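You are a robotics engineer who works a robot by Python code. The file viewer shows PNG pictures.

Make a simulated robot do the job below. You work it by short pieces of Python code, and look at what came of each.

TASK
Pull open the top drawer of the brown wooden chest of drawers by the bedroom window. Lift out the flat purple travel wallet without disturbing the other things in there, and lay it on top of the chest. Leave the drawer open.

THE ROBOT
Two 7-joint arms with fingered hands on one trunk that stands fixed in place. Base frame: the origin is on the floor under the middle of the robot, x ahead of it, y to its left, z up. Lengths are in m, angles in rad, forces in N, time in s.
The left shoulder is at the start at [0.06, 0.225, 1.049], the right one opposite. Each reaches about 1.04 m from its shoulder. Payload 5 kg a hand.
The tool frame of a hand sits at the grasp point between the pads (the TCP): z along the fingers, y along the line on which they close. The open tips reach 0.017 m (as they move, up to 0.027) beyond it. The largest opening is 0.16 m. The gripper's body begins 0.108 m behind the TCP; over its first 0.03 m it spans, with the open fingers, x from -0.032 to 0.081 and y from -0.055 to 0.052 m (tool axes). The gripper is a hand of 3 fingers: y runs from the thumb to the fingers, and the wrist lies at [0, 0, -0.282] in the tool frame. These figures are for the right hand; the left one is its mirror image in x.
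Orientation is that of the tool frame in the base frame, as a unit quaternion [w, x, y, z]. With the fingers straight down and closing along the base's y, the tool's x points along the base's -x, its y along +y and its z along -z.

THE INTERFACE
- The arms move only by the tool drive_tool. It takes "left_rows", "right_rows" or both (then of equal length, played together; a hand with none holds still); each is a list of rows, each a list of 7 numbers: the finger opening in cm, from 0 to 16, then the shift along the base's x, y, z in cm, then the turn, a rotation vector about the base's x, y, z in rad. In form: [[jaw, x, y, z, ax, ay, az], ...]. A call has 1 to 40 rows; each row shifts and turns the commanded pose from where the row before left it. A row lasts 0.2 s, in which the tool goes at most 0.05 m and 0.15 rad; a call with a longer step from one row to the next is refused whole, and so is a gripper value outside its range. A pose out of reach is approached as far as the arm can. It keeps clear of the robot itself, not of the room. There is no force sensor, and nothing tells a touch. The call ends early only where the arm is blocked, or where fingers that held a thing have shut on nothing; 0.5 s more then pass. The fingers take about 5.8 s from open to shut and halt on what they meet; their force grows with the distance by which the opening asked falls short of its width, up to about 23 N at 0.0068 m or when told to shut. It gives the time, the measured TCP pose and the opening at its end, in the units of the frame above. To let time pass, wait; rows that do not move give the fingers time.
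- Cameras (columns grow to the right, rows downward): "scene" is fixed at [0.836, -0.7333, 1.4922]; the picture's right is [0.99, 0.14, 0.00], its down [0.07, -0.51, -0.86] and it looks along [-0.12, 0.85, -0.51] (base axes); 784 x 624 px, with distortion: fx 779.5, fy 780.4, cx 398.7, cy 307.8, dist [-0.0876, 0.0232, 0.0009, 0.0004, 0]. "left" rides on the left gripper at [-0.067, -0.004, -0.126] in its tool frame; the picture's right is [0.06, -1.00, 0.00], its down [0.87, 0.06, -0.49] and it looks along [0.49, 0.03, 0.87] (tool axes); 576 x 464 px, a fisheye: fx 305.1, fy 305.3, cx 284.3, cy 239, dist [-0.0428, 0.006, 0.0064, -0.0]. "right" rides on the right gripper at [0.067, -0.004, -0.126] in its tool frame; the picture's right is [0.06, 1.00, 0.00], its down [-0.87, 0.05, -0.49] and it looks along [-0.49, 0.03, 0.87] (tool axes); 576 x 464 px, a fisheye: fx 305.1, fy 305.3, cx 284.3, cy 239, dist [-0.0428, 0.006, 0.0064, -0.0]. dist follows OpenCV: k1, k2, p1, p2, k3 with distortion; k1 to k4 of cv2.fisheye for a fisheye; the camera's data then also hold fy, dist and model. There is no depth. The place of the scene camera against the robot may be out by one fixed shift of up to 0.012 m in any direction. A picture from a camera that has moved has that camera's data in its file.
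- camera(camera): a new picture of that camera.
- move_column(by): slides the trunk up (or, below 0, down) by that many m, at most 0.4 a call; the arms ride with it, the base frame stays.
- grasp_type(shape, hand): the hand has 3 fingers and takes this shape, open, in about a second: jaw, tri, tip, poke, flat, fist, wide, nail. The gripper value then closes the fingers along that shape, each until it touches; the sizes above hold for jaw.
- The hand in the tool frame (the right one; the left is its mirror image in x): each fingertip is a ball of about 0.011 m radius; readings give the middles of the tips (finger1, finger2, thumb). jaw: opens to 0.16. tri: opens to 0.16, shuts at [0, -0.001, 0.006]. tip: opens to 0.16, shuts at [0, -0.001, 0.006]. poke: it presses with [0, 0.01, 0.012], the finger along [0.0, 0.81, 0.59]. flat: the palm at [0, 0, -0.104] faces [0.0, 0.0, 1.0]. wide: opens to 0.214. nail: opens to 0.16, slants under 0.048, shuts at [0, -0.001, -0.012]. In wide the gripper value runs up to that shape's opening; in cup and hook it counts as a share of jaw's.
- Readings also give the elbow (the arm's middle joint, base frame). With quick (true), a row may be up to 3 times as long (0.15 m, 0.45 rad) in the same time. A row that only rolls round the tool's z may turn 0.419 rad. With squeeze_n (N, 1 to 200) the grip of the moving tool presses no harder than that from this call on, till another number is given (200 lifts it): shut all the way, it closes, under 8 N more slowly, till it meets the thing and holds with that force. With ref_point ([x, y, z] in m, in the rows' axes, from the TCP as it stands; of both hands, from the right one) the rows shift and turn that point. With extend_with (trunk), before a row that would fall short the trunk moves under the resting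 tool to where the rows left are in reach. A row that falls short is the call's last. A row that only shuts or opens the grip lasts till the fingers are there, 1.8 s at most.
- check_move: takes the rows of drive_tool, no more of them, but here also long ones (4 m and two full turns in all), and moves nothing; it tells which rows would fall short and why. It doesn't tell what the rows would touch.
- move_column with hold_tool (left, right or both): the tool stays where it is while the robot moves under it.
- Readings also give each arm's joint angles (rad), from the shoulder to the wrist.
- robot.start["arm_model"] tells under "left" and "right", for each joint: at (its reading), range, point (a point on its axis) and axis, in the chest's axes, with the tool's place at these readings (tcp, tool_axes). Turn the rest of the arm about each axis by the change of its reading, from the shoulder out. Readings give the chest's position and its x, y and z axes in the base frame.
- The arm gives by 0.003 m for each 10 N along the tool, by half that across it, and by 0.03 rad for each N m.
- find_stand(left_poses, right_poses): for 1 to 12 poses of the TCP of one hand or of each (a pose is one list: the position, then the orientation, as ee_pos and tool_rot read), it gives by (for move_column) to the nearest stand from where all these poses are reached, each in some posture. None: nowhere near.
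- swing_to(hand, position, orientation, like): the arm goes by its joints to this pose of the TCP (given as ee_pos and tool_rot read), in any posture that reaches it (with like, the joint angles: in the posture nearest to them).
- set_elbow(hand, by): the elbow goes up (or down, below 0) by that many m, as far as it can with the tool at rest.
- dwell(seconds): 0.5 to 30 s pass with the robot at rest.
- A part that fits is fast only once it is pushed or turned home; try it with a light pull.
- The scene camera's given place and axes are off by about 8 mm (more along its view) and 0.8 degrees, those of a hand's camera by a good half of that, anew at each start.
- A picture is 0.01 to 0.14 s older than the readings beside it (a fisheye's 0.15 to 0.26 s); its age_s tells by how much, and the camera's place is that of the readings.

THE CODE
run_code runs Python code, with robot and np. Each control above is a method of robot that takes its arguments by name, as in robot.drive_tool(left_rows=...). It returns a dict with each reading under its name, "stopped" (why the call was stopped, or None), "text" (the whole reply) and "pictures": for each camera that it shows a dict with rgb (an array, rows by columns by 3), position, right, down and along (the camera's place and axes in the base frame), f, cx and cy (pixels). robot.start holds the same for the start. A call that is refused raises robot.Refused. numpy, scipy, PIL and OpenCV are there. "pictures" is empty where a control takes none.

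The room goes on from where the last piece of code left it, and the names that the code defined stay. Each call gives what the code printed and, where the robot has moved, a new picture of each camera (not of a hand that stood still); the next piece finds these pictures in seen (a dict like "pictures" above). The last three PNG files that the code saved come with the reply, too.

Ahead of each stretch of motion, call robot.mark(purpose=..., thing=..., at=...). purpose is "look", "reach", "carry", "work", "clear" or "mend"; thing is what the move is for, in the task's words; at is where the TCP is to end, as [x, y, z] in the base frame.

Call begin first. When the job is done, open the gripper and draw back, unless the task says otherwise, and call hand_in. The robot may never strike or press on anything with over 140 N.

Request:
begin()

```text
The code runs in /workdir/runs/start0.
time_s: 0.0
left_ee_pos: [0.3333, 0.4151, 1.0145]
left_tool_rot: [0.0, 0.0, 1.0, 0.0]
left_gripper_width: 0.16
left_shape: jaw
left_fingertips: [[-0.0149, 0.0911, 0.0057], [0.0151, 0.091, 0.006], [0.0002, -0.0923, 0.0053]]
left_joint angles: [0.44, -0.227, 0.091, 2.197, -0.702, 1.264, 1.025]
left_elbow: [0.0141, 0.342, 1.4319]
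right_ee_pos: [0.6019, 0.1211, 0.9831]
right_tool_rot: [-0.001, 0.001, 1.0, 0.0]
right_gripper_width: 0.1598
right_shape: jaw
right_fingertips: [[0.015, 0.0899, 0.0069], [-0.0151, 0.0901, 0.0069], [-0.0002, -0.0927, 0.0048]]
right_joint angles: [-0.625, 0.915, 0.019, 1.143, -0.764, 1.562, -1.278]
right_elbow: [0.3357, -0.109, 1.3206]
trunk travel left (down, up): [-0.437, 0.153]
chest position: [0.0001, -0.0003, 1.0499]
chest axes: [[1.0, -0.0004, -0.0001], [0.0004, 1.0, -0.0001], [0.0001, 0.0001, 1.0]]
at 0 s; pictures: scene, right, left
```

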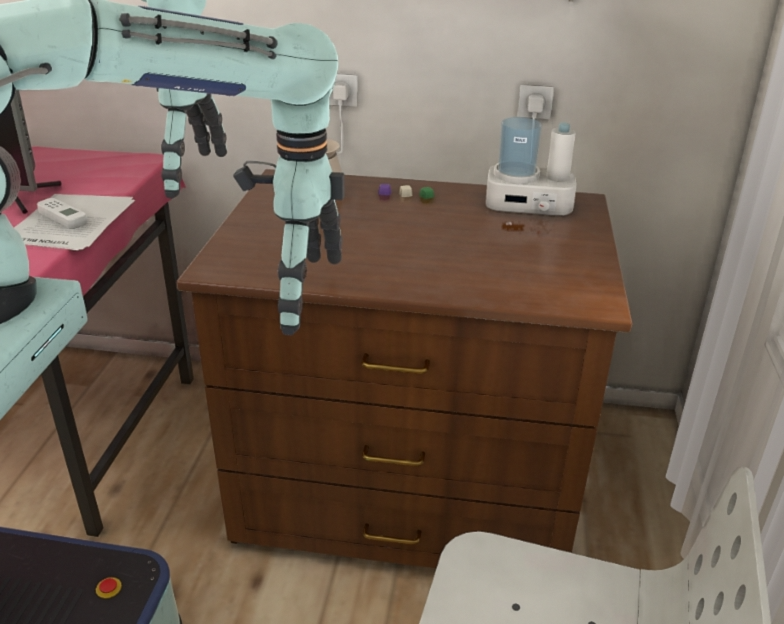

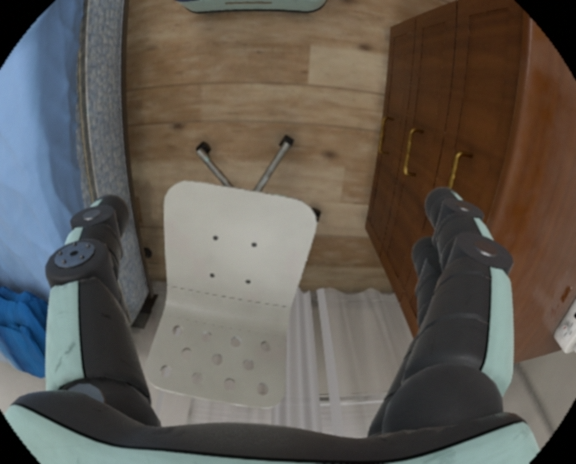

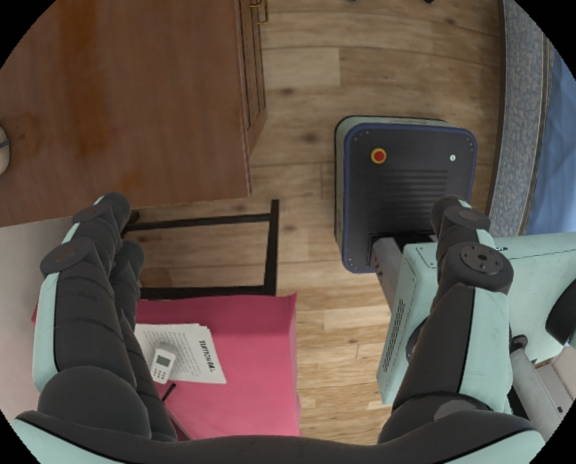

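```python
import cv2, json
from PIL import Image
from scipy.spatial.transform import Rotation as R
S=robot.start
for k,v in S.items():
    if k not in ('pictures','text'): print(k, v)
for k,p in S['pictures'].items():
    print(k,{a:(b if a!='rgb' else b.shape) for a,b in p.items()})
    Image.fromarray(p['rgb']).resize((p['rgb'].shape[1]*2,p['rgb'].shape[0]*2),Image.LANCZOS).save(f's_{k}.png')
```

```text
stopped None
time_s 0.0
left_ee_pos [0.3333, 0.4151, 1.0145]
left_tool_rot [0.0, 0.0, 1.0, 0.0]
left_gripper_width 0.16
left_shape jaw
left_fingertips [[-0.0149, 0.0911, 0.0057], [0.0151, 0.091, 0.006], [0.0002, -0.0923, 0.0053]]
left_joint angles [0.44, -0.227, 0.091, 2.197, -0.702, 1.264, 1.025]
left_elbow [0.0141, 0.342, 1.4319]
right_ee_pos [0.6019, 0.1211, 0.9831]
right_tool_rot [-0.001, 0.001, 1.0, 0.0]
right_gripper_width 0.1598
right_shape jaw
right_fingertips [[0.015, 0.0899, 0.0069], [-0.0151, 0.0901, 0.0069], [-0.0002, -0.0927, 0.0048]]
right_joint angles [-0.625, 0.915, 0.019, 1.143, -0.764, 1.562, -1.278]
right_elbow [0.3357, -0.109, 1.3206]
trunk travel left (down, up) [-0.437, 0.153]
chest position [0.0001, -0.0003, 1.0499]
chest axes [[1.0, -0.0004, -0.0001], [0.0004, 1.0, -0.0001], [0.0001, 0.0001, 1.0]]
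arm_model {'left': {'at': [0.43982, -0.22707, 0.09111, 2.19719, -0.70232, 1.26327, 1.02381], 'range': [[-2.25147, 2.25147], [-1.46608, 2.05949], [-2.56563, 2.56563], [0.03491, 2.56563], [-2.86234, 2.86234], [-2.86234, 2.86234], [-3.00197, 3.00197]], 'point': [[0.0599, 0.1661, -0.1603], [0.0599, 0.2247, 0.0001], [0.0354, 0.2541, 0.1144], [0.0138, 0.3378, 0.3847], [0.1258, 0.3736, 0.3629], [0.3329, 0.4147, 0.2483], [0.3329, 0.4147, 0.1783]], 'axis': [[-0.0001, 0.3428, 0.9394], [-0.4257, 0.85, -0.3102], [0.2037, -0.244, -0.9482], [-0.3438, 0.889, -0.3026], [-0.8621, -0.171, 0.4771], [-0.4501, 0.7398, 0.5002], [-0.0001, 0.0, 1.0]], 'slides': [False, False, False, False, False, False, False], 'tcp': [0.3329, 0.4147, -0.0335], 'tool_axes': [[-1.0, 0.0005, -0.0001], [0.0005, 1.0, 0.0], [0.0001, 0.0, -1.0]]}, 'right': {'at': [-0.62465, 0.91438, 0.0199, 1.14319, -0.76515, 1.5612, -1.2781], 'range': [[-2.25147, 2.25147], [-1.46608, 2.05949], [-2.56563, 2.56563], [0.03491, 2.56563], [-2.86234, 2.86234], [-2.86234, 2.86234], [-3.00197, 3.00197]], 'point': [[0.0599, -0.1664, -0.1604], [0.0599, -0.225, 0.0001], [0.1374, -0.1977, 0.0883], [0.3368, -0.11, 0.2702], [0.4316, -0.0375, 0.277], [0.6013, 0.121, 0.2153], [0.6014, 0.121, 0.1453]], 'axis': [[0.0001, 0.343, -0.9393], [-0.5849, 0.7619, 0.2782], [0.6425, 0.2258, 0.7322], [-0.5946, 0.7497, 0.2905], [0.7063, 0.6597, -0.2569], [-0.2486, 0.8297, -0.4999], [0.0003, 0.0004, -1.0]], 'slides': [False, False, False, False, False, False, False], 'tcp': [0.6014, 0.1211, -0.0664], 'tool_axes': [[-1.0, 0.0015, -0.0003], [0.0015, 1.0, 0.0004], [0.0003, 0.0004, -1.0]]}}
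scene {'position': array([ 0.836 , -0.7333,  1.4922]), 'right': array([0.99  , 0.1412, 0.    ]), 'down': array([ 0.0724, -0.5075, -0.8586]), 'along': array([-0.1212,  0.85  , -0.5126]), 'f': 779.5, 'cx': 398.7, 'cy': 307.8, 'fy': 780.4, 'dist': array([-0.0876,  0.0232,  0.0009,  0.0004,  0.    ]), 'model': 'radial', 'age_s': 0.038, 'rgb': (624, 784, 3)}
right {'position': array([0.5346, 0.1173, 1.1064]), 'right': array([-5.840e-02,  9.983e-01,  4.000e-04]), 'down': array([0.8696, 0.0507, 0.4913]), 'along': array([ 0.4904,  0.029 , -0.871 ]), 'f': 305.1, 'cx': 284.3, 'cy': 239.0, 'fy': 305.3, 'dist': array([-0.0428,  0.006 ,  0.0064, -0.    ]), 'model': 'fisheye', 'age_s': 0.171, 'rgb': (464, 576, 3)}
left {'position': array([0.3992, 0.4091, 1.1425]), 'right': array([-6.25e-02, -9.98e-01,  6.00e-04]), 'down': array([-0.8697,  0.0548,  0.4907]), 'along': array([-0.4898,  0.0301, -0.8713]), 'f': 305.1, 'cx': 284.3, 'cy': 239.0, 'fy': 305.3, 'dist': array([-0.0428,  0.006 ,  0.0064, -0.    ]), 'model': 'fisheye', 'age_s': 0.178, 'rgb': (464, 576, 3)}
at 0 s; pictures: s_scene.png, s_right.png, s_left.png
```

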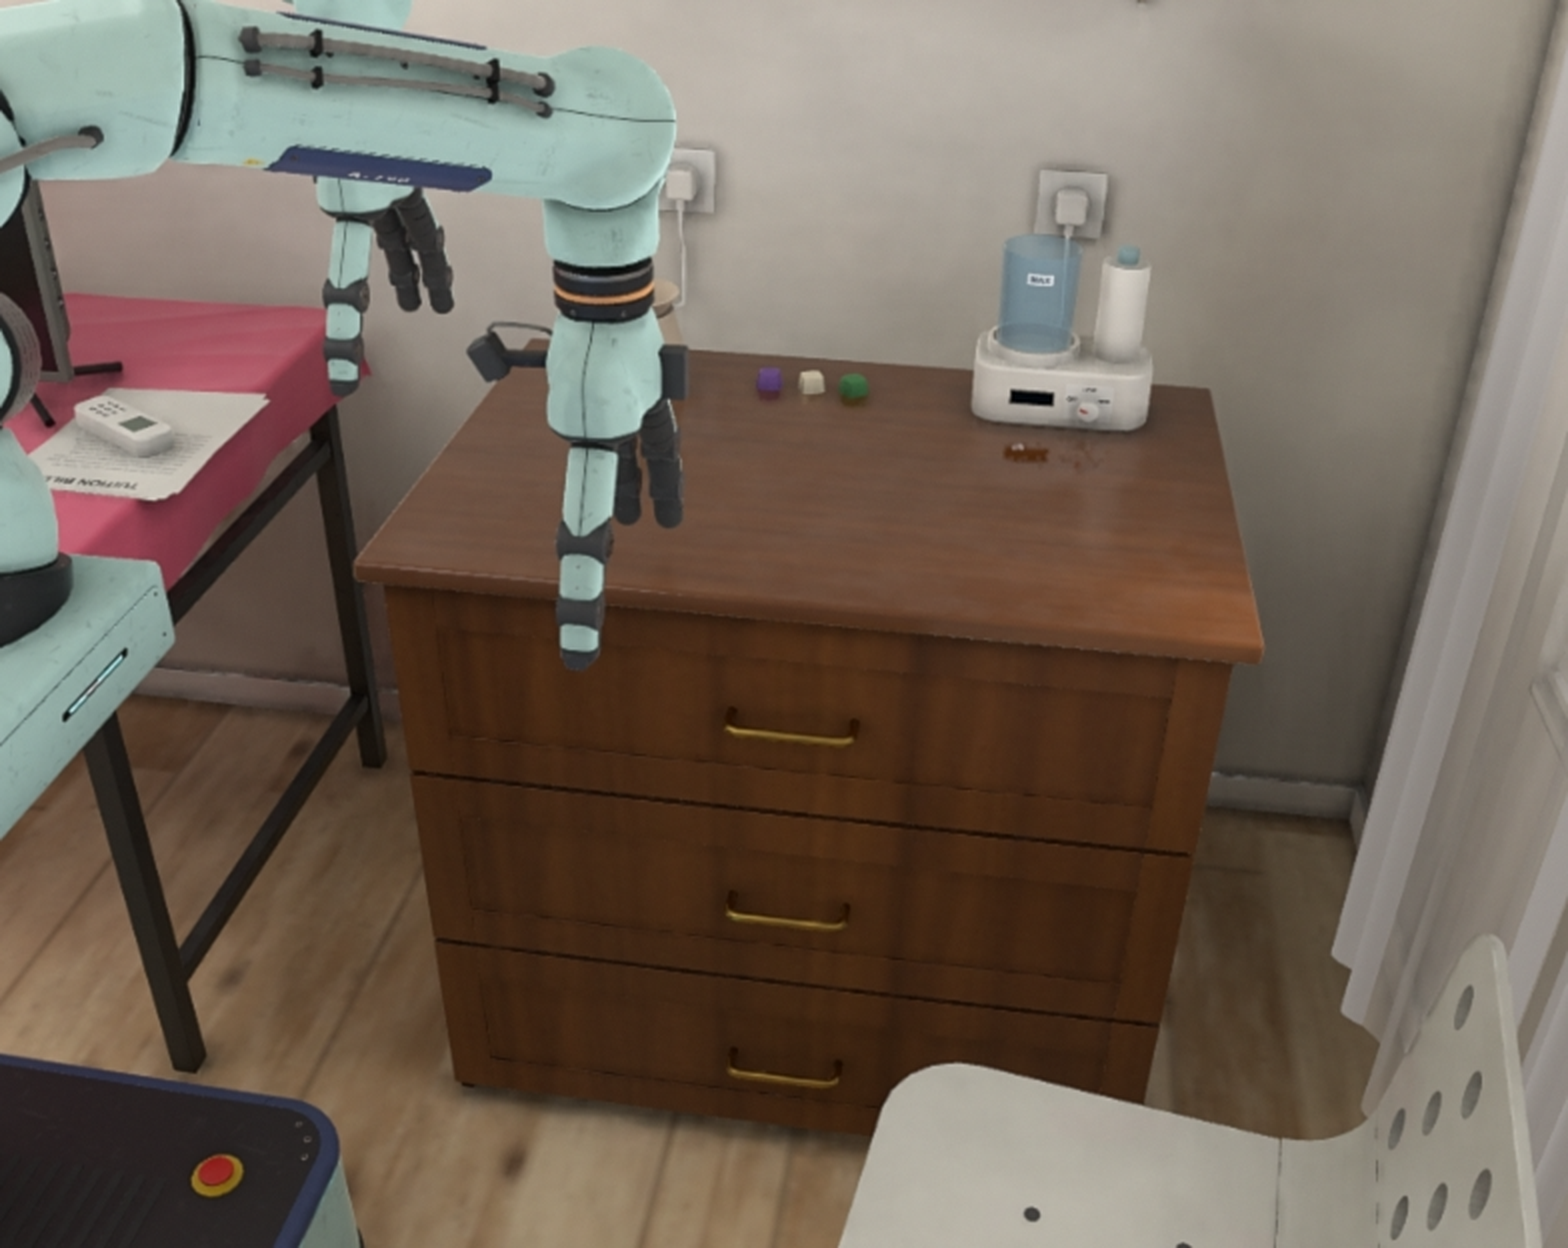

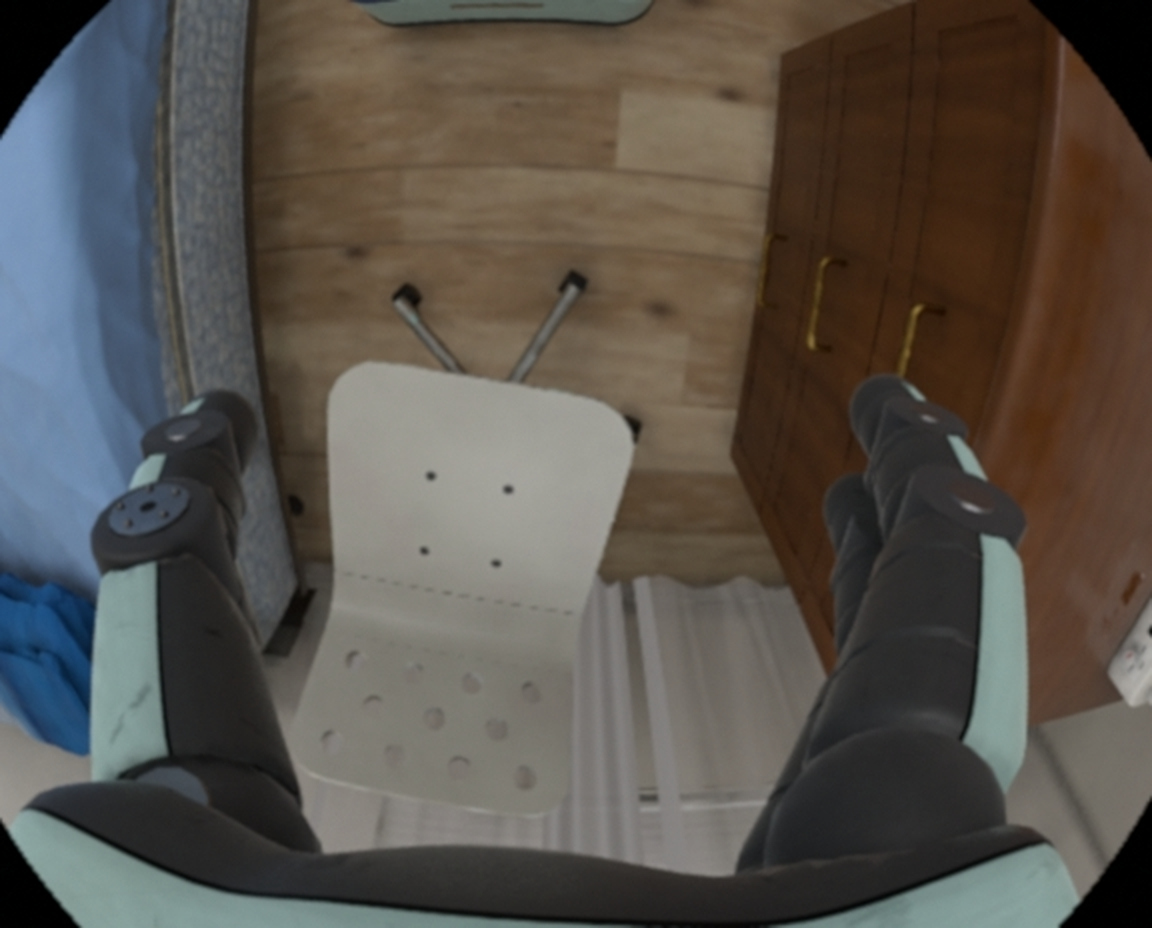

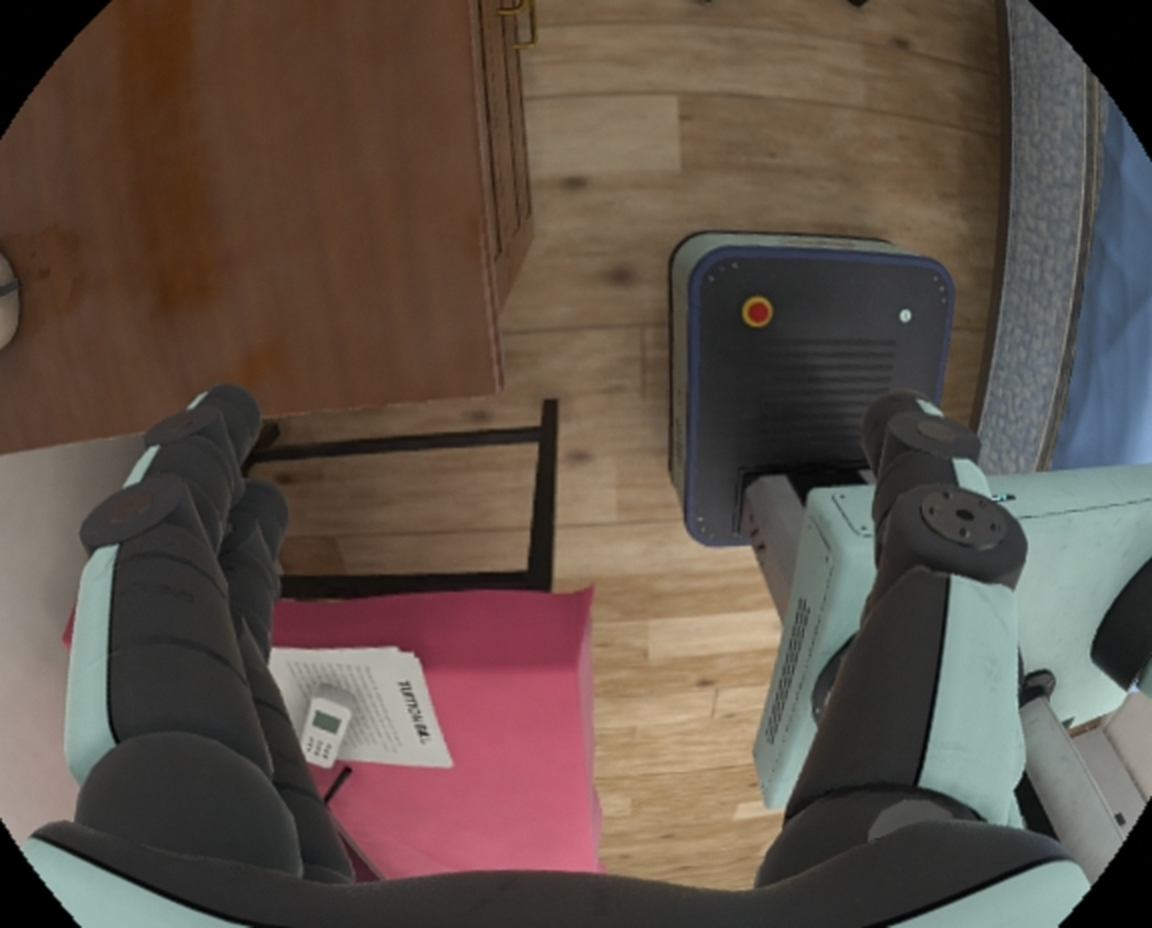

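```python
def K(p): return np.array([[p['f'],0,p['cx']],[0,p['fy'],p['cy']],[0,0,1.]])
def Rc(p): return np.stack([p['right'],p['down'],p['along']],1)
def ray(p,uv):
    pt=np.array(uv,float).reshape(1,1,2)
    if p['model']=='fisheye':
        x=(uv[0]-p['cx'])/p['f'];y=(uv[1]-p['cy'])/p['fy'];rd=np.hypot(x,y);k=p['dist'];t=rd
        for i in range(30):
            t=t-(t*(1+k[0]*t**2+k[1]*t**4+k[2]*t**6+k[3]*t**8)-rd)/(1+3*k[0]*t**2+5*k[1]*t**4+7*k[2]*t**6+9*k[3]*t**8)
        d=np.array([np.sin(t)*x/max(rd,1e-9),np.sin(t)*y/max(rd,1e-9),np.cos(t)])
    else:
        n=cv2.undistortPoints(pt,K(p),p['dist']).ravel(); d=np.array([n[0],n[1],1.])
    d=Rc(p)@d; return np.array(p['position']),d/np.linalg.norm(d)
def proj(p,X):
    c=np.linalg.solve(Rc(p),np.array(X,float)-p['position'])
    if p['model']=='fisheye':
        r=np.hypot(c[0],c[1]);t=np.arctan2(r,c[2]);k=p['dist'];rd=t*(1+k[0]*t**2+k[1]*t**4+k[2]*t**6+k[3]*t**8)
        return np.array([p['cx']+p['f']*rd*c[0]/r,p['cy']+p['fy']*rd*c[1]/r])
    return cv2.projectPoints(c.reshape(1,3),np.zeros(3),np.zeros(3),K(p),p['dist'])[0].ravel()
def tri(*obs):
    A=np.zeros((3,3));b=np.zeros(3);rs=[ray(p,uv) for p,uv in obs]
    for o,d in rs:
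        M=np.eye(3)-np.outer(d,d);A+=M;b+=M@o
    X=np.linalg.solve(A,b)
    return X.round(4),[round(float(np.linalg.norm(np.cross(X-o,d))),4) for o,d in rs]
def onpl(p,uv,val,ax=2):
    o,d=ray(p,uv);return (o+d*(val-o[ax])/d[ax]).round(4)
def crop(p,box,name,s=6,gamma=1.0):
    im=Image.fromarray(p['rgb']).crop(box)
    im=im.resize((im.width*s,im.height*s),Image.BICUBIC)
    a=(255*(np.array(im)/255.)**gamma).astype(np.uint8).copy()
    for u in range((box[0]//10+1)*10,box[2],10):
        x=int((u-box[0]+.5)*s);cv2.line(a,(x,0),(x,8),(255,255,0),1)
        if u%20==0: cv2.putText(a,str(u),(x-12,22),0,.4,(255,255,0),1)
    for v in range((box[1]//10+1)*10,box[3],10):
        y=int((v-box[1]+.5)*s);cv2.line(a,(0,y),(8,y),(255,255,0),1)
        if v%20==0: cv2.putText(a,str(v),(10,y+4),0,.4,(255,255,0),1)
    Image.fromarray(a).save(name)
P0=S['pictures'];sc,rc,lc=P0['scene'],P0['right'],P0['left']
h=lambda u,v:((u+.5)/2-.5,(v+.5)/2-.5)
print('h1 left corner',tri((sc,h(728,731)),(rc,h(917,308))))
print('h1 left root',tri((sc,h(732,711)),(rc,h(943,312))))
print('h2 left',tri((sc,h(729,913)),(rc,h(824,260))))
print('h2 right',tri((sc,h(845,926)),(rc,h(812,348))))
print('h3 left',tri((sc,h(730,1072)),(rc,h(769,237)),(lc,h(534,42))))
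print('h3 right',tri((sc,h(837,1084)),(rc,h(759,305))))
print('top FL',tri((sc,h(357,567)),(lc,h(497,392))))
print('bottom FL',tri((sc,h(455,1080)),(lc,h(532,237)),(rc,h(782,55))))
print('estop',tri((sc,h(217,1170)),(lc,h(758,311))))
print('screw',tri((sc,h(1032,1213)),(rc,h(508,489))),tri((sc,h(1183,1246)),(rc,h(496,563))))
crop(sc,(340,330,450,400),'a.png',8);crop(rc,(360,100,500,210),'b.png',8,.8)
```

```text
h1 left corner (array([0.6059, 0.4073, 0.6747]), [0.0039, 0.0039])
h1 left root (array([0.6044, 0.4336, 0.6781]), [0.0046, 0.0046])
h2 left (array([0.603 , 0.4105, 0.4555]), [0.0014, 0.0014])
h2 right (array([0.7156, 0.4224, 0.4407]), [0.0031, 0.0031])
h3 left (array([0.6035, 0.4367, 0.2022]), [0.0091, 0.011, 0.012])
h3 right (array([0.7132, 0.4178, 0.2232]), [0.0006, 0.0006])
top FL (array([0.2575, 0.4605, 0.7895]), [0.0075, 0.0075])
bottom FL (array([0.2756, 0.4664, 0.0994]), [0.0162, 0.0144, 0.0144])
estop (array([0.1755, 0.1444, 0.3116]), [0.0149, 0.0149])
screw (array([0.9031, 0.0674, 0.4875]), [0.0016, 0.0016]) (array([1.0173, 0.0525, 0.4849]), [0.0026, 0.0026])
at 0 s; pictures: a.png, b.png
```

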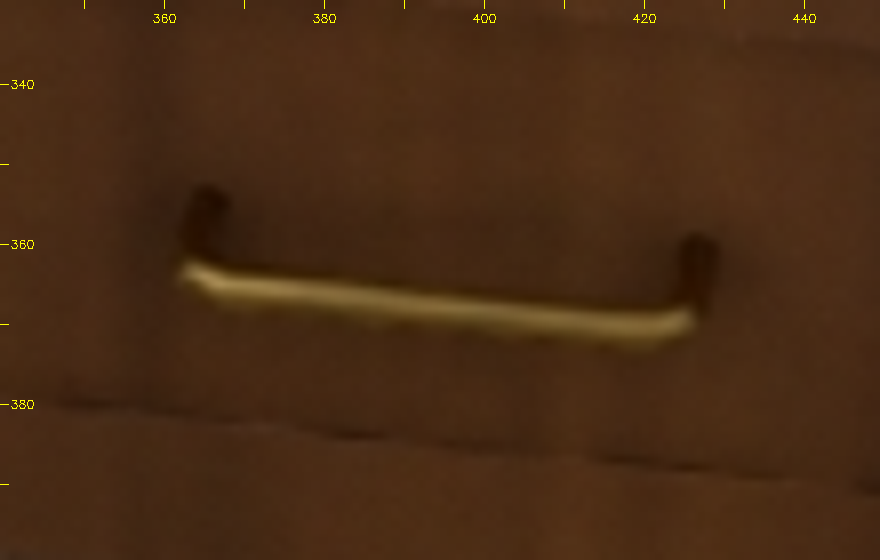

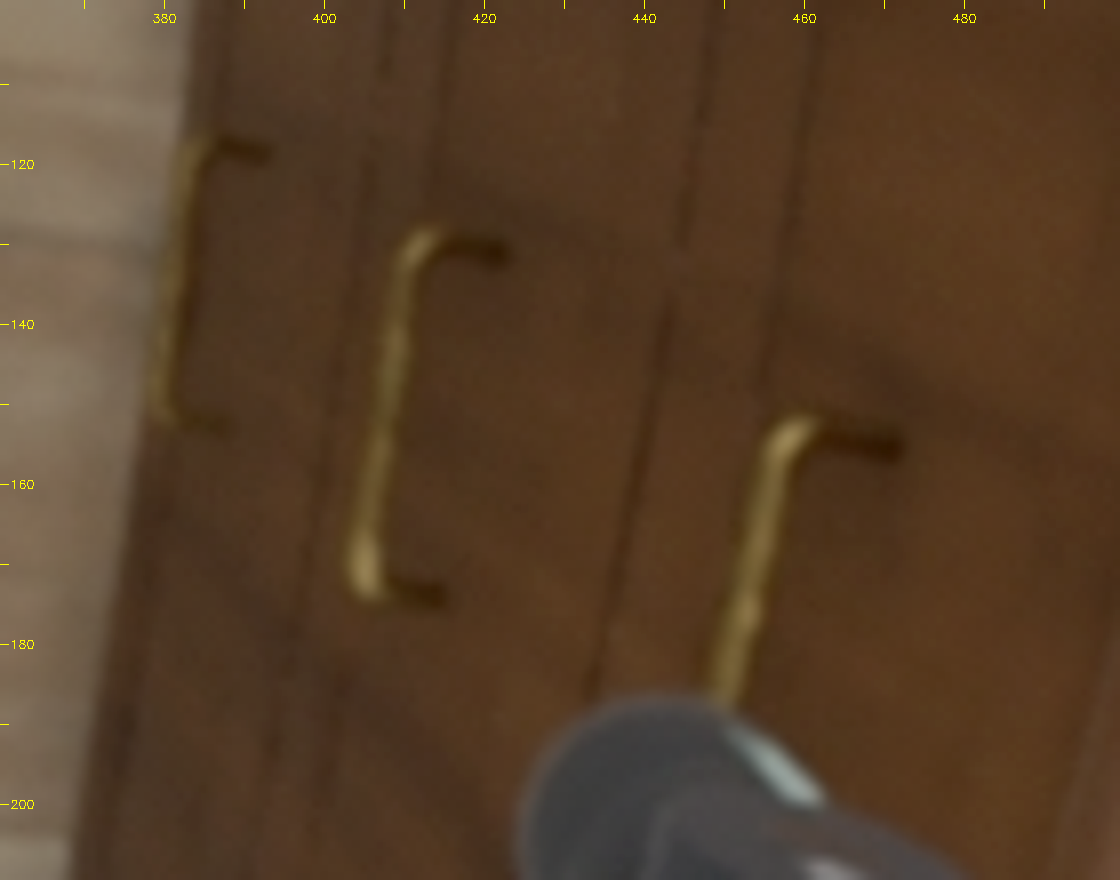

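```python
def q2R(q): return R.from_quat([q[1],q[2],q[3],q[0]])
def R2q(r): 
    q=r.as_quat();return [float(q[3]),float(q[0]),float(q[1]),float(q[2])]
for hd in ('left','right'):
    for t in S[hd+'_fingertips']:
        X=np.array(S[hd+'_ee_pos'])+q2R(S[hd+'_tool_rot']).apply(t)
        print(hd,X.round(4),proj(sc,X).round(1),proj(P0[hd],X).round(1))
crop(sc,(140,110,360,350),'a.png',5,.7)
crop(sc,(160,260,660,580),'b.png',3,.6)
for uv in [(178,283),(632,324),(605,194),(265,170)]:
    print(onpl(sc,uv,0.80))
```

```text
left [0.3482 0.5062 1.0088] [223.7 166. ] [111.4 209.6]
left [0.3182 0.5061 1.0085] [207.5 165.5] [126.7 256.1]
left [0.3331 0.3228 1.0092] [175.4 206.8] [450.8 215.6]
right [0.5871 0.211  0.9762] [318.4 269.3] [454.8 213.4]
right [0.6172 0.2112 0.9762] [339.4 270.7] [439.7 261. ]
right [0.6019 0.0284 0.9783] [295.8 339.1] [110.4 222.3]
[0.2567 0.4455 0.8   ]
[1.0693 0.4176 0.8   ]
[1.0729 0.991  0.8   ]
[0.2499 1.0272 0.8   ]
at 0 s; pictures: a.png, b.png
```

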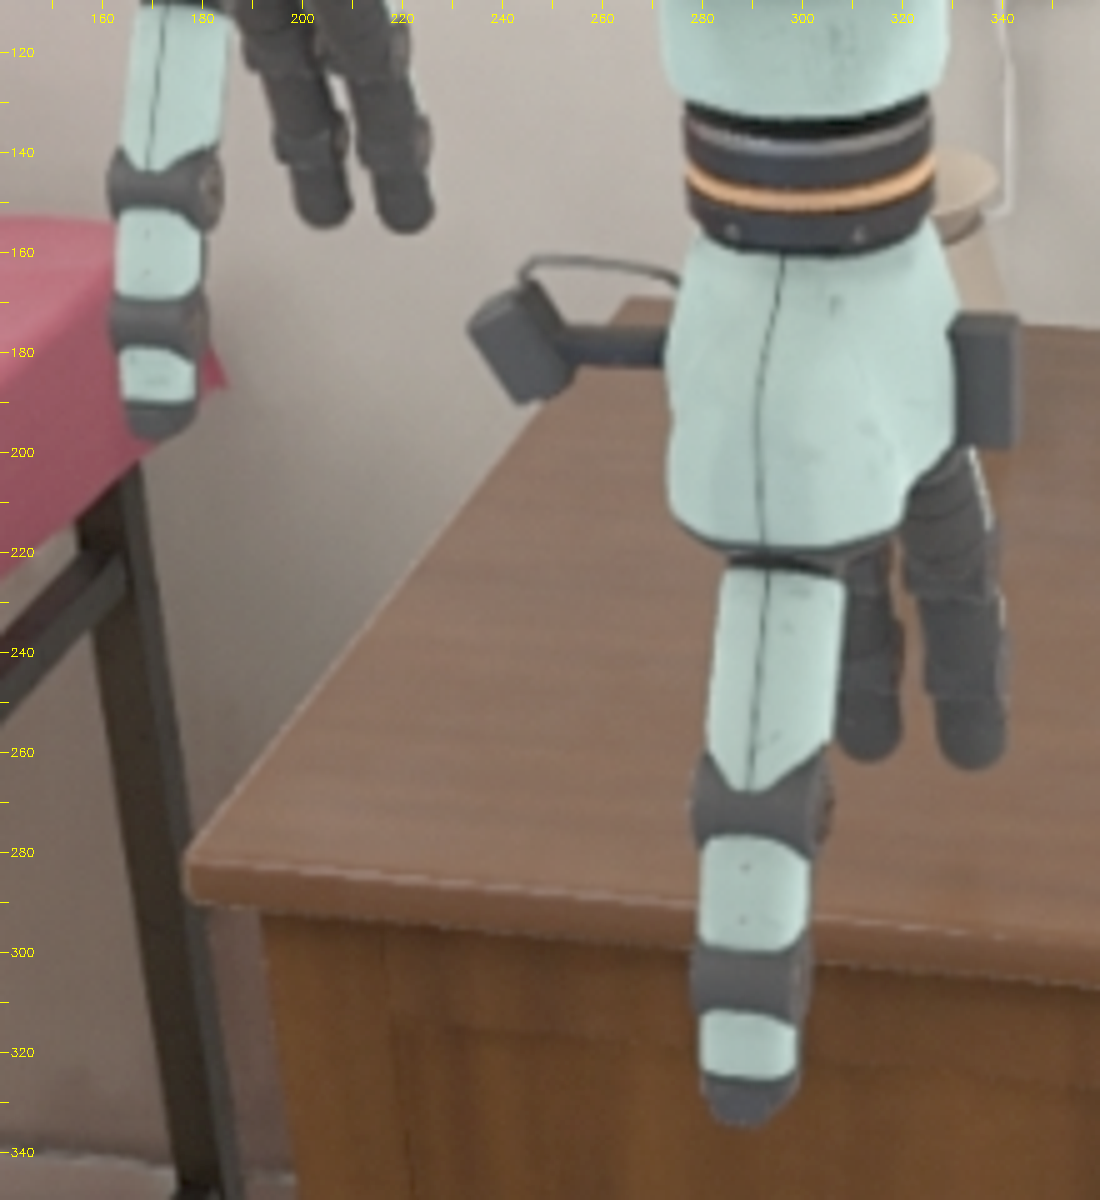

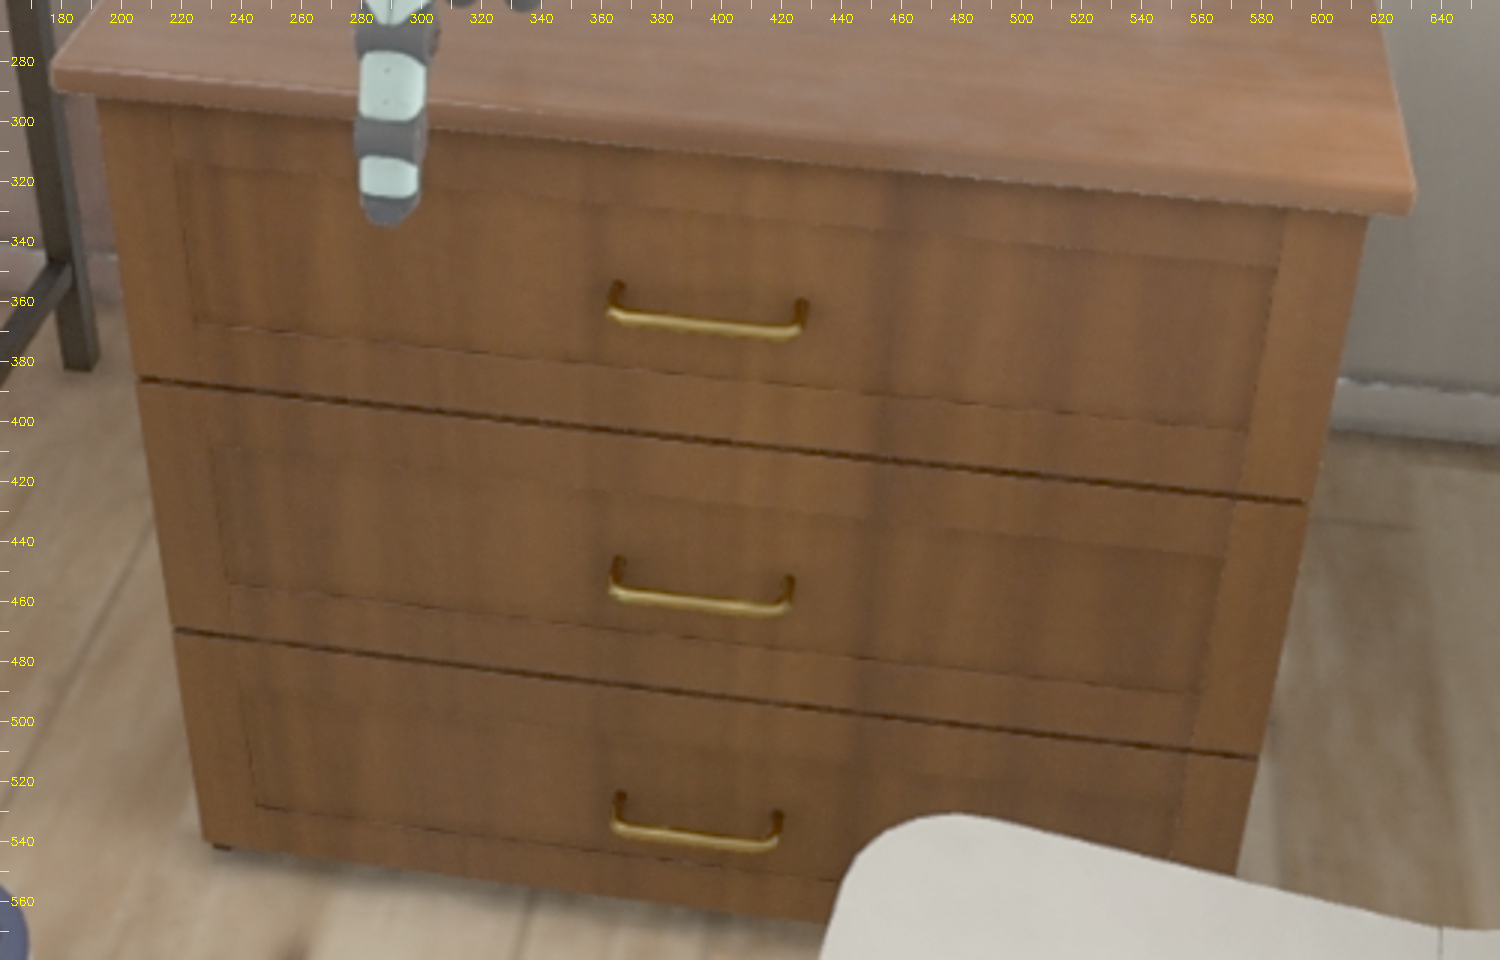

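```python
from scipy.optimize import least_squares
def adj(p,d):
    q=dict(p);M=Rc(p);U,_,Vt=np.linalg.svd(M);M=U@Vt
    q['position']=np.array(p['position'])+M@d[:3]
    M2=M@R.from_rotvec(d[3:]).as_matrix();q['right'],q['down'],q['along']=M2.T
    return q
names=['cx','cy','yaw','hw','tw','tz','ov','dep','hl','so','hz','pitch','gz','rec']
x0=np.array([.66,.44,0,.385,.405,.8,.02,.55,.058,.03,.67,.225,.56,.003])
def W(m,l): 
    c,s=np.cos(m['yaw']),np.sin(m['yaw'])
    return np.array([m['cx']+c*l[0]-s*l[1],m['cy']+s*l[0]+c*l[1],l[2]])
def tips(S,hd): return [np.array(S[hd+'_ee_pos'])+q2R(S[hd+'_tool_rot']).apply(t) for t in S[hd+'_fingertips']]
OBS=[] # cam name, picture, fn(m)->X, uv, sigma
LOBS=[] # cam name, picture, fn(m)->(A,B), uv, sigma
for X,uv in zip(tips(S,'left')+tips(S,'right'),[(220.5,150.5),(204.3,149.3),(171,190.5),(313,255),(333.7,256.7),(289,326)]):
    OBS.append(('scene',sc,(lambda m,X=X:X),uv,1.0))
root=lambda s,i:(lambda m:W(m,[s*m['hl'],m['rec'],m['hz']-i*m['pitch']]))
bar=lambda i:(lambda m:(W(m,[-1,-m['so'],m['hz']-i*m['pitch']]),W(m,[1,-m['so'],m['hz']-i*m['pitch']])))
gap=lambda s,i:(lambda m:W(m,[s*m['hw'],0,m['gz']-i*m['pitch']]))
gapl=lambda i:(lambda m:(W(m,[-1,0,m['gz']-i*m['pitch']]),W(m,[1,0,m['gz']-i*m['pitch']])))
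for f,uv in [(root(-1,0),(365.5,355)),(root(1,0),(426.7,361.2)),(root(-1,1),(365.7,446.8)),(root(1,1),(422.3,453.3)),(root(-1,2),(366,525)),(root(1,2),(418.7,531.5)),
  (gap(-1,0),(205.5,385.7)),(gap(1,0),(595.5,427)),(gap(-1,1),(217.5,469.3)),(gap(1,1),(579,512)),(gap(-1,2),(227.3,540)),
  (lambda m:W(m,[-m['tw'],-m['ov'],m['tz']]),(176.5,282)),(lambda m:W(m,[m['tw'],-m['ov'],m['tz']]),(632,322.5)),
  (lambda m:W(m,[m['tw'],m['dep'],m['tz']]),(605.3,194)),(lambda m:W(m,[-m['tw'],m['dep'],m['tz']]),(264.7,168.7))]:
    OBS.append(('scene',sc,f,uv,.8))
for f,uv in [(root(-1,0),(471.5,155.3)),(root(-1,1),(422.5,131.2)),(root(1,1),(414.5,174)),(root(-1,2),(393,118.5)),(root(1,2),(387.5,153)),(gap(-1,2),h(782,55)),(gap(1,2),h(732,452)),(gap(-1,1),h(832,33)),(gap(-1,0),h(915,0))]:
    OBS.append(('right',rc,f,uv,.8))
OBS.append(('left',lc,lambda m:W(m,[-m['tw'],-m['ov'],m['tz']]),h(501,392),1.5))
OBS.append(('left',lc,gap(-1,2),h(533,236),3))
for f,uv in [(bar(0),(375,365.7)),(bar(0),(415,369.9)),(bar(1),(392,460.3)),(bar(2),(392,539))]: LOBS.append(('scene',sc,f,uv,.7))
for f,uv in [(bar(0),(455.7,162)),(bar(0),(451,183)),(bar(1),(407.6,152)),(bar(2),(381.5,135))]: LOBS.append(('right',rc,f,uv,.6))
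FREE=[[('scene',sc,h(217,1170)),('left',lc,h(758,311))],[('scene',sc,h(1032,1213)),('right',rc,h(508,489))],[('scene',sc,h(1183,1247)),('right',rc,h(496,563))]]
FLOOR=[[('right',rc,h(731,93)),('left',lc,h(574,182)),('scene',sc,h(513,1162))],[('right',rc,h(621,91)),('left',lc,h(680,171))],[('right',rc,h(616,167)),('left',lc,h(678,96))]]
def fit():
    def res(x):
        m=dict(zip(names,x));n=len(names);D={'scene':x[n:n+6],'right':x[n+6:n+12],'left':x[n+12:n+18]};r=[]
        for c,p,f,uv,s in OBS: r+=list((proj(adj(p,D[c]),f(m))-uv)/s)
        for c,p,f,uv,s in LOBS:
            o,d=ray(adj(p,D[c]),uv);A,B=f(m);nn=np.cross(A-o,B-o);r.append(nn@d/np.linalg.norm(nn)*p['f']/s)
        for g,fl in [(g,0) for g in FREE]+[(g,1) for g in FLOOR]:
            ob=[(adj(p,D[c]),uv) for c,p,uv in g];A=np.zeros((3,3));b=np.zeros(3)
            for p,uv in ob:
                o,d=ray(p,uv);M=np.eye(3)-np.outer(d,d);A+=M;b+=M@o
            if fl:A[2,2]+=1e4
            X=np.linalg.solve(A,b)
            for p,uv in ob:r+=list((proj(p,X)-uv)/1.)
        r+=list(D['scene']/[.008,.008,.012,.012,.012,.012])+list(D['right']/[.003,.003,.005,.007,.007,.007])+list(D['left']/[.003,.003,.005,.007,.007,.007])
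        r.append((m['rec']-.003)/.003)
        return np.array(r)
    o=least_squares(res,np.r_[x0,np.zeros(18)],loss='soft_l1',x_scale=.01)
    n=len(names);sd=np.sqrt(np.diag(np.linalg.inv(o.jac.T@o.jac)))
    for a,b,c in zip(names,o.x,sd):print(a,round(b,4),round(c,4),end=' | ')
    print('\n',o.x[n:].reshape(3,6).round(4),'\n',o.fun.round(1))
    return dict(zip(names,o.x)),{'scene':o.x[n:n+6],'right':o.x[n+6:n+12],'left':o.x[n+12:n+18]}
m,D=fit()
```

```text
cx 0.6717 0.002 | cy 0.4762 0.0055 | yaw 0.0024 0.0036 | hw 0.398 0.0024 | tw 0.422 0.0021 | tz 0.7567 0.0031 | ov 0.0106 0.0051 | dep 0.5694 0.0078 | hl 0.0596 0.0007 | so 0.0327 0.0032 | hz 0.6234 0.0036 | pitch 0.2346 0.0016 | gz 0.5049 0.0045 | rec -0.0006 0.0032 | 
 [[ 0.0026 -0.0001 -0.0035 -0.0161  0.0058 -0.0183]
 [ 0.0027  0.0035 -0.0049 -0.0054 -0.0013 -0.0001]
 [-0.0003  0.0008 -0.0001 -0.0047  0.0021  0.0006]] 
 [-0.2 -0.3 -0.2  0.   0.2 -0.3  0.1  0.4  0.3  0.4  0.1 -1.4 -0.1  0.1
  0.1 -0.1  0.3 -0.1  0.2 -0.3  0.6 -0.3  0.1 -0.4 -0.4 -0.2  0.6  0.1
 -0.2 -0.2 -0.5 -0.2  1.1  1.2 -0.3 -0.7 -0.3  0.7 -0.3 -0.1 -0.2 -0.
 -0.7 -0.4 -0.1 -0.2  0.2  0.4 -0.3 -0.2  0.5 -0.5 -0.9 -0.3 -1.7  0.4
  0.5 -0.4  0.2  0.8 -0.2 -0.   0.4 -0.2 -0.4 -0.2 -0.2 -0.   0.3  0.2
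  0.3 -0.3  0.3  0.   0.1  0.2 -0.4  0.2  0.1  0.2 -0.4  0.4  0.1  0.3
  0.2  0.4  0.1  0.6  0.3  0.5  0.4 -0.5  0.3 -0.5 -0.2 -0.2 -0.2 -0.2
  0.3 -0.  -0.3 -1.3  0.5 -1.5  0.9  1.2 -1.  -0.8 -0.2 -0.  -0.1  0.3
 -0.  -0.7  0.3  0.1 -1.2]
at 0 s; pictures: none, as the robot has not moved
```

```python
sA,rA,lA=adj(sc,D['scene']),adj(rc,D['right']),adj(lc,D['left'])
print('trunk corner',tri((sA,h(157,563)),(lA,h(812,490))))
print('chair screw',tri((sA,h(1032,1213)),(rA,h(508,489))))
zs=0.45
for uv in [(345,370),(625,412),(578,612),(335,575)]: print('seat',onpl(rA,h(*uv),zs))
print('back top',tri((sA,h(1490,938)),(rA,h(555,805))))
print('bed',onpl(rA,h(250,200),.3),onpl(rA,h(160,200),.5))
R0=q2R([0,0,1,0])
def grip_rot(tilt,yaw): return R.from_euler('x',90-tilt,degrees=True)*R.from_euler('y',-yaw,degrees=True)*R0
for tilt,yaw in [(0,0),(15,0),(15,10),(15,15),(20,20)]:
    r=grip_rot(tilt,yaw);q=R2q(r)
    try:
        o=robot.find_stand(right_poses=[[.668,y,.623]+q for y in (.32,.455,.25,.08)])
        print(tilt,yaw,r.apply([0,0,1]).round(2),o['text'])
    except Exception as e: print(e)
```

```text
trunk corner (array([0.1925, 0.2671, 0.8517]), [0.0203, 0.0203])
chair screw (array([0.9257, 0.0663, 0.4627]), [0.0007, 0.0007])
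seat [ 0.7784 -0.1368  0.45  ]
seat [0.8184 0.2023 0.45  ]
seat [1.1358 0.1673 0.45  ]
seat [ 1.0973 -0.1954  0.45  ]
back top (array([1.2267, 0.1429, 0.7266]), [0.0017, 0.0017])
bed [ 0.5671 -0.3361  0.3   ] [ 0.5419 -0.3539  0.5   ]
0 0 [ 0.  1. -0.] by: None
15 0 [ 0.    0.97 -0.26] by: None
15 10 [ 0.17  0.95 -0.25] by: -0.3
15 15 [ 0.26  0.93 -0.25] by: -0.3
20 20 [ 0.34  0.88 -0.32] by: -0.3
at 0 s; pictures: scene
```

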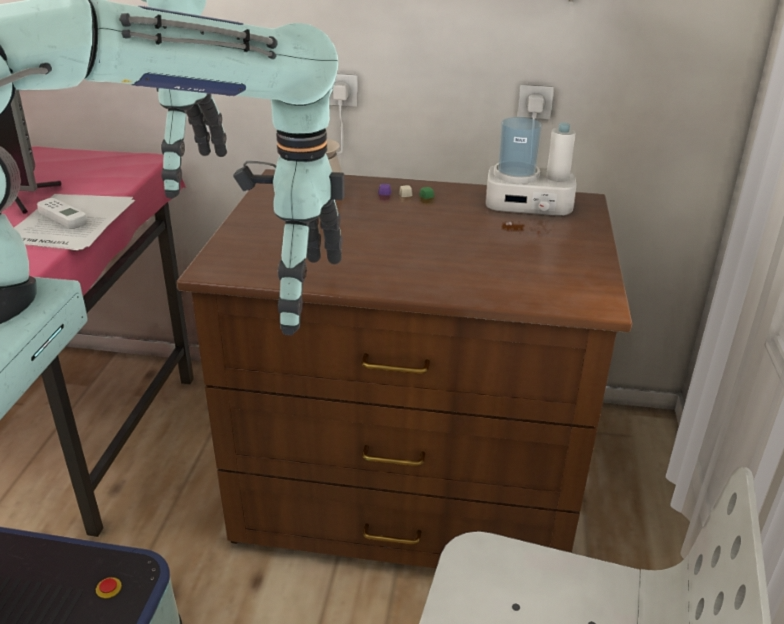

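```python
AM=S['arm_model']
def fk(hd,q,cz=1.05):
    a=AM[hd];T=np.eye(3);t=np.zeros(3);pts=[]
    for i in range(7):
        p=np.array(a['point'][i]);ax=np.array(a['axis'][i]);ax/=np.linalg.norm(ax)
        pts.append(T@p+t+[0,0,cz])
        Ri=R.from_rotvec(ax*(q[i]-a['at'][i])).as_matrix()
        t=t+T@(p-Ri@p);T=T@Ri
    return T@np.array(a['tcp'])+t+[0,0,cz],R.from_matrix(T@np.array(a['tool_axes']).T),np.array(pts)
def ik(hd,p,r,q0,cz):
    rg=np.array(AM[hd]['range'])
    def f(q):
        P,Q,_=fk(hd,q,cz);return np.r_[(P-p),.3*(Q*r.inv()).as_rotvec(),.002*(q-q0)]
    o=least_squares(f,np.clip(q0,rg[:,0]+.051,rg[:,1]-.051),bounds=(rg[:,0]+.05,rg[:,1]-.05))
    return o.x,np.linalg.norm(o.fun[:6])
for tilt,yaw in [(15,10),(15,15),(20,20),(25,20)]:
  for by in (-.15,-.2,-.3):
    q,e=ik('right',np.array([.668,.455,.623]),grip_rot(tilt,yaw),np.array(S['right_joint angles']),1.05+by)
    print(tilt,yaw,by,q.round(2),round(e,4),fk('right',q,1.05+by)[2][3].round(2))
def seg(p0,r0,p1,r1,j0,j1,n,ease=True):
    rows=[];rv=(r1*r0.inv()).as_rotvec();dp=np.array(p1)-np.array(p0)
    s=np.linspace(0,1,n+1)
    if ease:s=.4*s+.6*(3*s**2-2*s**3)
    for i in range(n):
        ds=s[i+1]-s[i];rows.append([float(j0+(j1-j0)*(i+1)/n)]+list(map(float,dp*ds*100))+list(map(float,rv*ds)))
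    return rows
p0=np.array(S['right_ee_pos'])
for tilt,yaw,by in [(15,15,.18),(15,10,.18),(15,15,.15),(15,10,.25),(15,10,.3)]:
    r=grip_rot(tilt,yaw);z=.623+by
    rows=seg(p0,R0,[.65,.32,z+.02],r,16,6,16)+seg([.65,.32,z+.02],r,[.668,.455,z],r,6,6,5)+seg([.668,.455,z],r,[.668,.1,z],r,6,6,12)
    print(tilt,yaw,by,robot.check_move(right_rows=rows)['text'])
```

```text
15 10 -0.15 [-0.12  1.93  1.17  0.81 -0.42  0.35 -1.64] 0.0001 [ 0.42 -0.1   0.78]
15 10 -0.2 [-0.12  1.82  1.12  0.92 -0.45  0.3  -1.47] 0.0 [ 0.44 -0.11  0.77]
15 10 -0.3 [-0.16  1.62  1.03  1.02 -0.42  0.26 -1.26] 0.0 [ 0.45 -0.12  0.75]
15 15 -0.15 [-0.32  1.68  0.48  0.94 -1.46 -0.43  0.47] 0.0002 [ 0.43 -0.07  0.87]
15 15 -0.2 [-0.3   1.59  0.54  1.03 -1.47 -0.36  0.44] 0.0002 [ 0.44 -0.08  0.86]
15 15 -0.3 [-0.17  1.57  0.95  1.12 -0.47  0.07 -1.04] 0.0 [ 0.45 -0.12  0.76]
20 20 -0.15 [-0.18  1.75  0.85  1.04 -0.54 -0.1  -0.98] 0.0 [ 0.44 -0.1   0.84]
20 20 -0.2 [-0.23  1.63  0.77  1.11 -0.45 -0.12 -0.92] 0.0001 [ 0.44 -0.1   0.84]
20 20 -0.3 [-0.31  1.42  0.68  1.19 -0.33 -0.09 -0.83] 0.0001 [ 0.44 -0.1   0.83]
25 20 -0.15 [-0.28  1.66  0.68  1.04 -0.43 -0.09 -0.92] 0.0001 [ 0.44 -0.08  0.88]
25 20 -0.2 [-0.31  1.55  0.63  1.1  -0.36 -0.09 -0.87] 0.0001 [ 0.44 -0.08  0.88]
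25 20 -0.3 [-0.39  1.36  0.56  1.16 -0.29 -0.02 -0.8 ] 0.0001 [ 0.42 -0.08  0.86]
15 15 0.18 every row is in reach
right fingertips at the last pose, as now bent (base frame): [[0.655, 0.134, 0.887], [0.684, 0.127, 0.889], [0.668, 0.082, 0.712]]
15 10 0.18 every row is in reach
right fingertips at the last pose, as now bent (base frame): [[0.654, 0.133, 0.887], [0.683, 0.128, 0.888], [0.668, 0.082, 0.712]]
15 15 0.15 every row is in reach
right fingertips at the last pose, as now bent (base frame): [[0.655, 0.134, 0.857], [0.684, 0.127, 0.859], [0.668, 0.082, 0.682]]
15 10 0.25 every row is in reach
right fingertips at the last pose, as now bent (base frame): [[0.654, 0.133, 0.957], [0.683, 0.128, 0.959], [0.668, 0.082, 0.783]]
15 10 0.3 every row is in reach
right fingertips at the last pose, as now bent (base frame): [[0.654, 0.133, 1.007], [0.683, 0.128, 1.009], [0.668, 0.082, 0.833]]
at 0 s; pictures: scene
```

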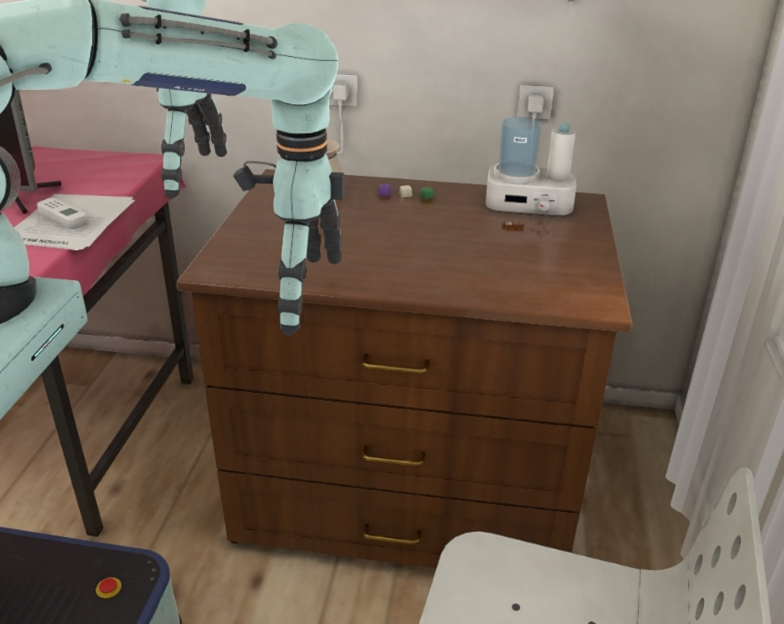

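```python
RG=grip_rot(15,10)
robot.mark(purpose="reach",thing="handle of the top drawer",at=[0.670,0.452,0.623])
o=robot.move_column(by=-0.17);print(o['text'])
pre=np.array([.655,.33,.645])
rows=seg(o['right_ee_pos'],q2R(o['right_tool_rot']),pre,RG,16,6,18)
c=robot.check_move(right_rows=rows);print(c['text'])
if 'every row' in c['text']:
    o=robot.drive_tool(right_rows=rows);print(o['text'])
```

```text
time_s: 2.7
left_ee_pos: [0.3332, 0.415, 0.8449]
left_tool_rot: [0.0, 0.001, 1.0, 0.0]
left_gripper_width: 0.16
left_shape: jaw
left_fingertips: [[-0.0149, 0.0911, 0.0057], [0.0151, 0.091, 0.006], [0.0002, -0.0923, 0.0053]]
left_joint angles: [0.44, -0.227, 0.093, 2.196, -0.703, 1.265, 1.023]
left_elbow: [0.0134, 0.3377, 1.2631]
right_ee_pos: [0.6014, 0.121, 0.8126]
right_tool_rot: [-0.001, 0.001, 1.0, 0.0]
right_gripper_width: 0.1598
right_shape: jaw
right_fingertips: [[0.015, 0.0899, 0.0069], [-0.0151, 0.0901, 0.0069], [-0.0002, -0.0927, 0.0048]]
right_joint angles: [-0.623, 0.915, 0.023, 1.141, -0.768, 1.564, -1.278]
right_elbow: [0.3377, -0.1112, 1.1481]
trunk travel left (down, up): [-0.267, 0.323]
chest position: [0.0001, 0.0004, 0.8791]
chest axes: [[1.0, 0.0, -0.0002], [0.0, 1.0, -0.0002], [0.0002, 0.0002, 1.0]]
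every row is in reach
right fingertips at the last pose, as now bent (base frame): [[0.642, 0.363, 0.73], [0.671, 0.358, 0.731], [0.656, 0.311, 0.555]]
time_s: 6.8
left_ee_pos: [0.3331, 0.4149, 0.8446]
left_tool_rot: [0.0, 0.0, 1.0, 0.0]
left_gripper_width: 0.16
left_shape: jaw
left_fingertips: [[-0.0149, 0.0911, 0.0057], [0.0151, 0.091, 0.006], [0.0002, -0.0923, 0.0053]]
left_joint angles: [0.44, -0.227, 0.091, 2.196, -0.702, 1.264, 1.023]
left_elbow: [0.0134, 0.3377, 1.2631]
right_ee_pos: [0.6561, 0.3295, 0.6438]
right_tool_rot: [0.069, 0.05, 0.791, 0.606]
right_gripper_width: 0.0586
right_shape: jaw
right_fingertips: [[0.0153, 0.039, 0.0054], [-0.0152, 0.0386, 0.0066], [0.0005, -0.0417, 0.0049]]
right_joint angles: [0.204, 1.677, 1.019, 1.351, -0.337, 0.187, -1.545]
right_elbow: [0.4551, -0.249, 0.8024]
right joints allow a turn about the tool's z of: [5.934, -2.094]
trunk travel left (down, up): [-0.267, 0.323]
chest position: [0.0, 0.0003, 0.8791]
chest axes: [[1.0, 0.0, -0.0001], [0.0, 1.0, -0.0001], [0.0001, 0.0001, 1.0]]
at 7 s; pictures: scene, right, left
```

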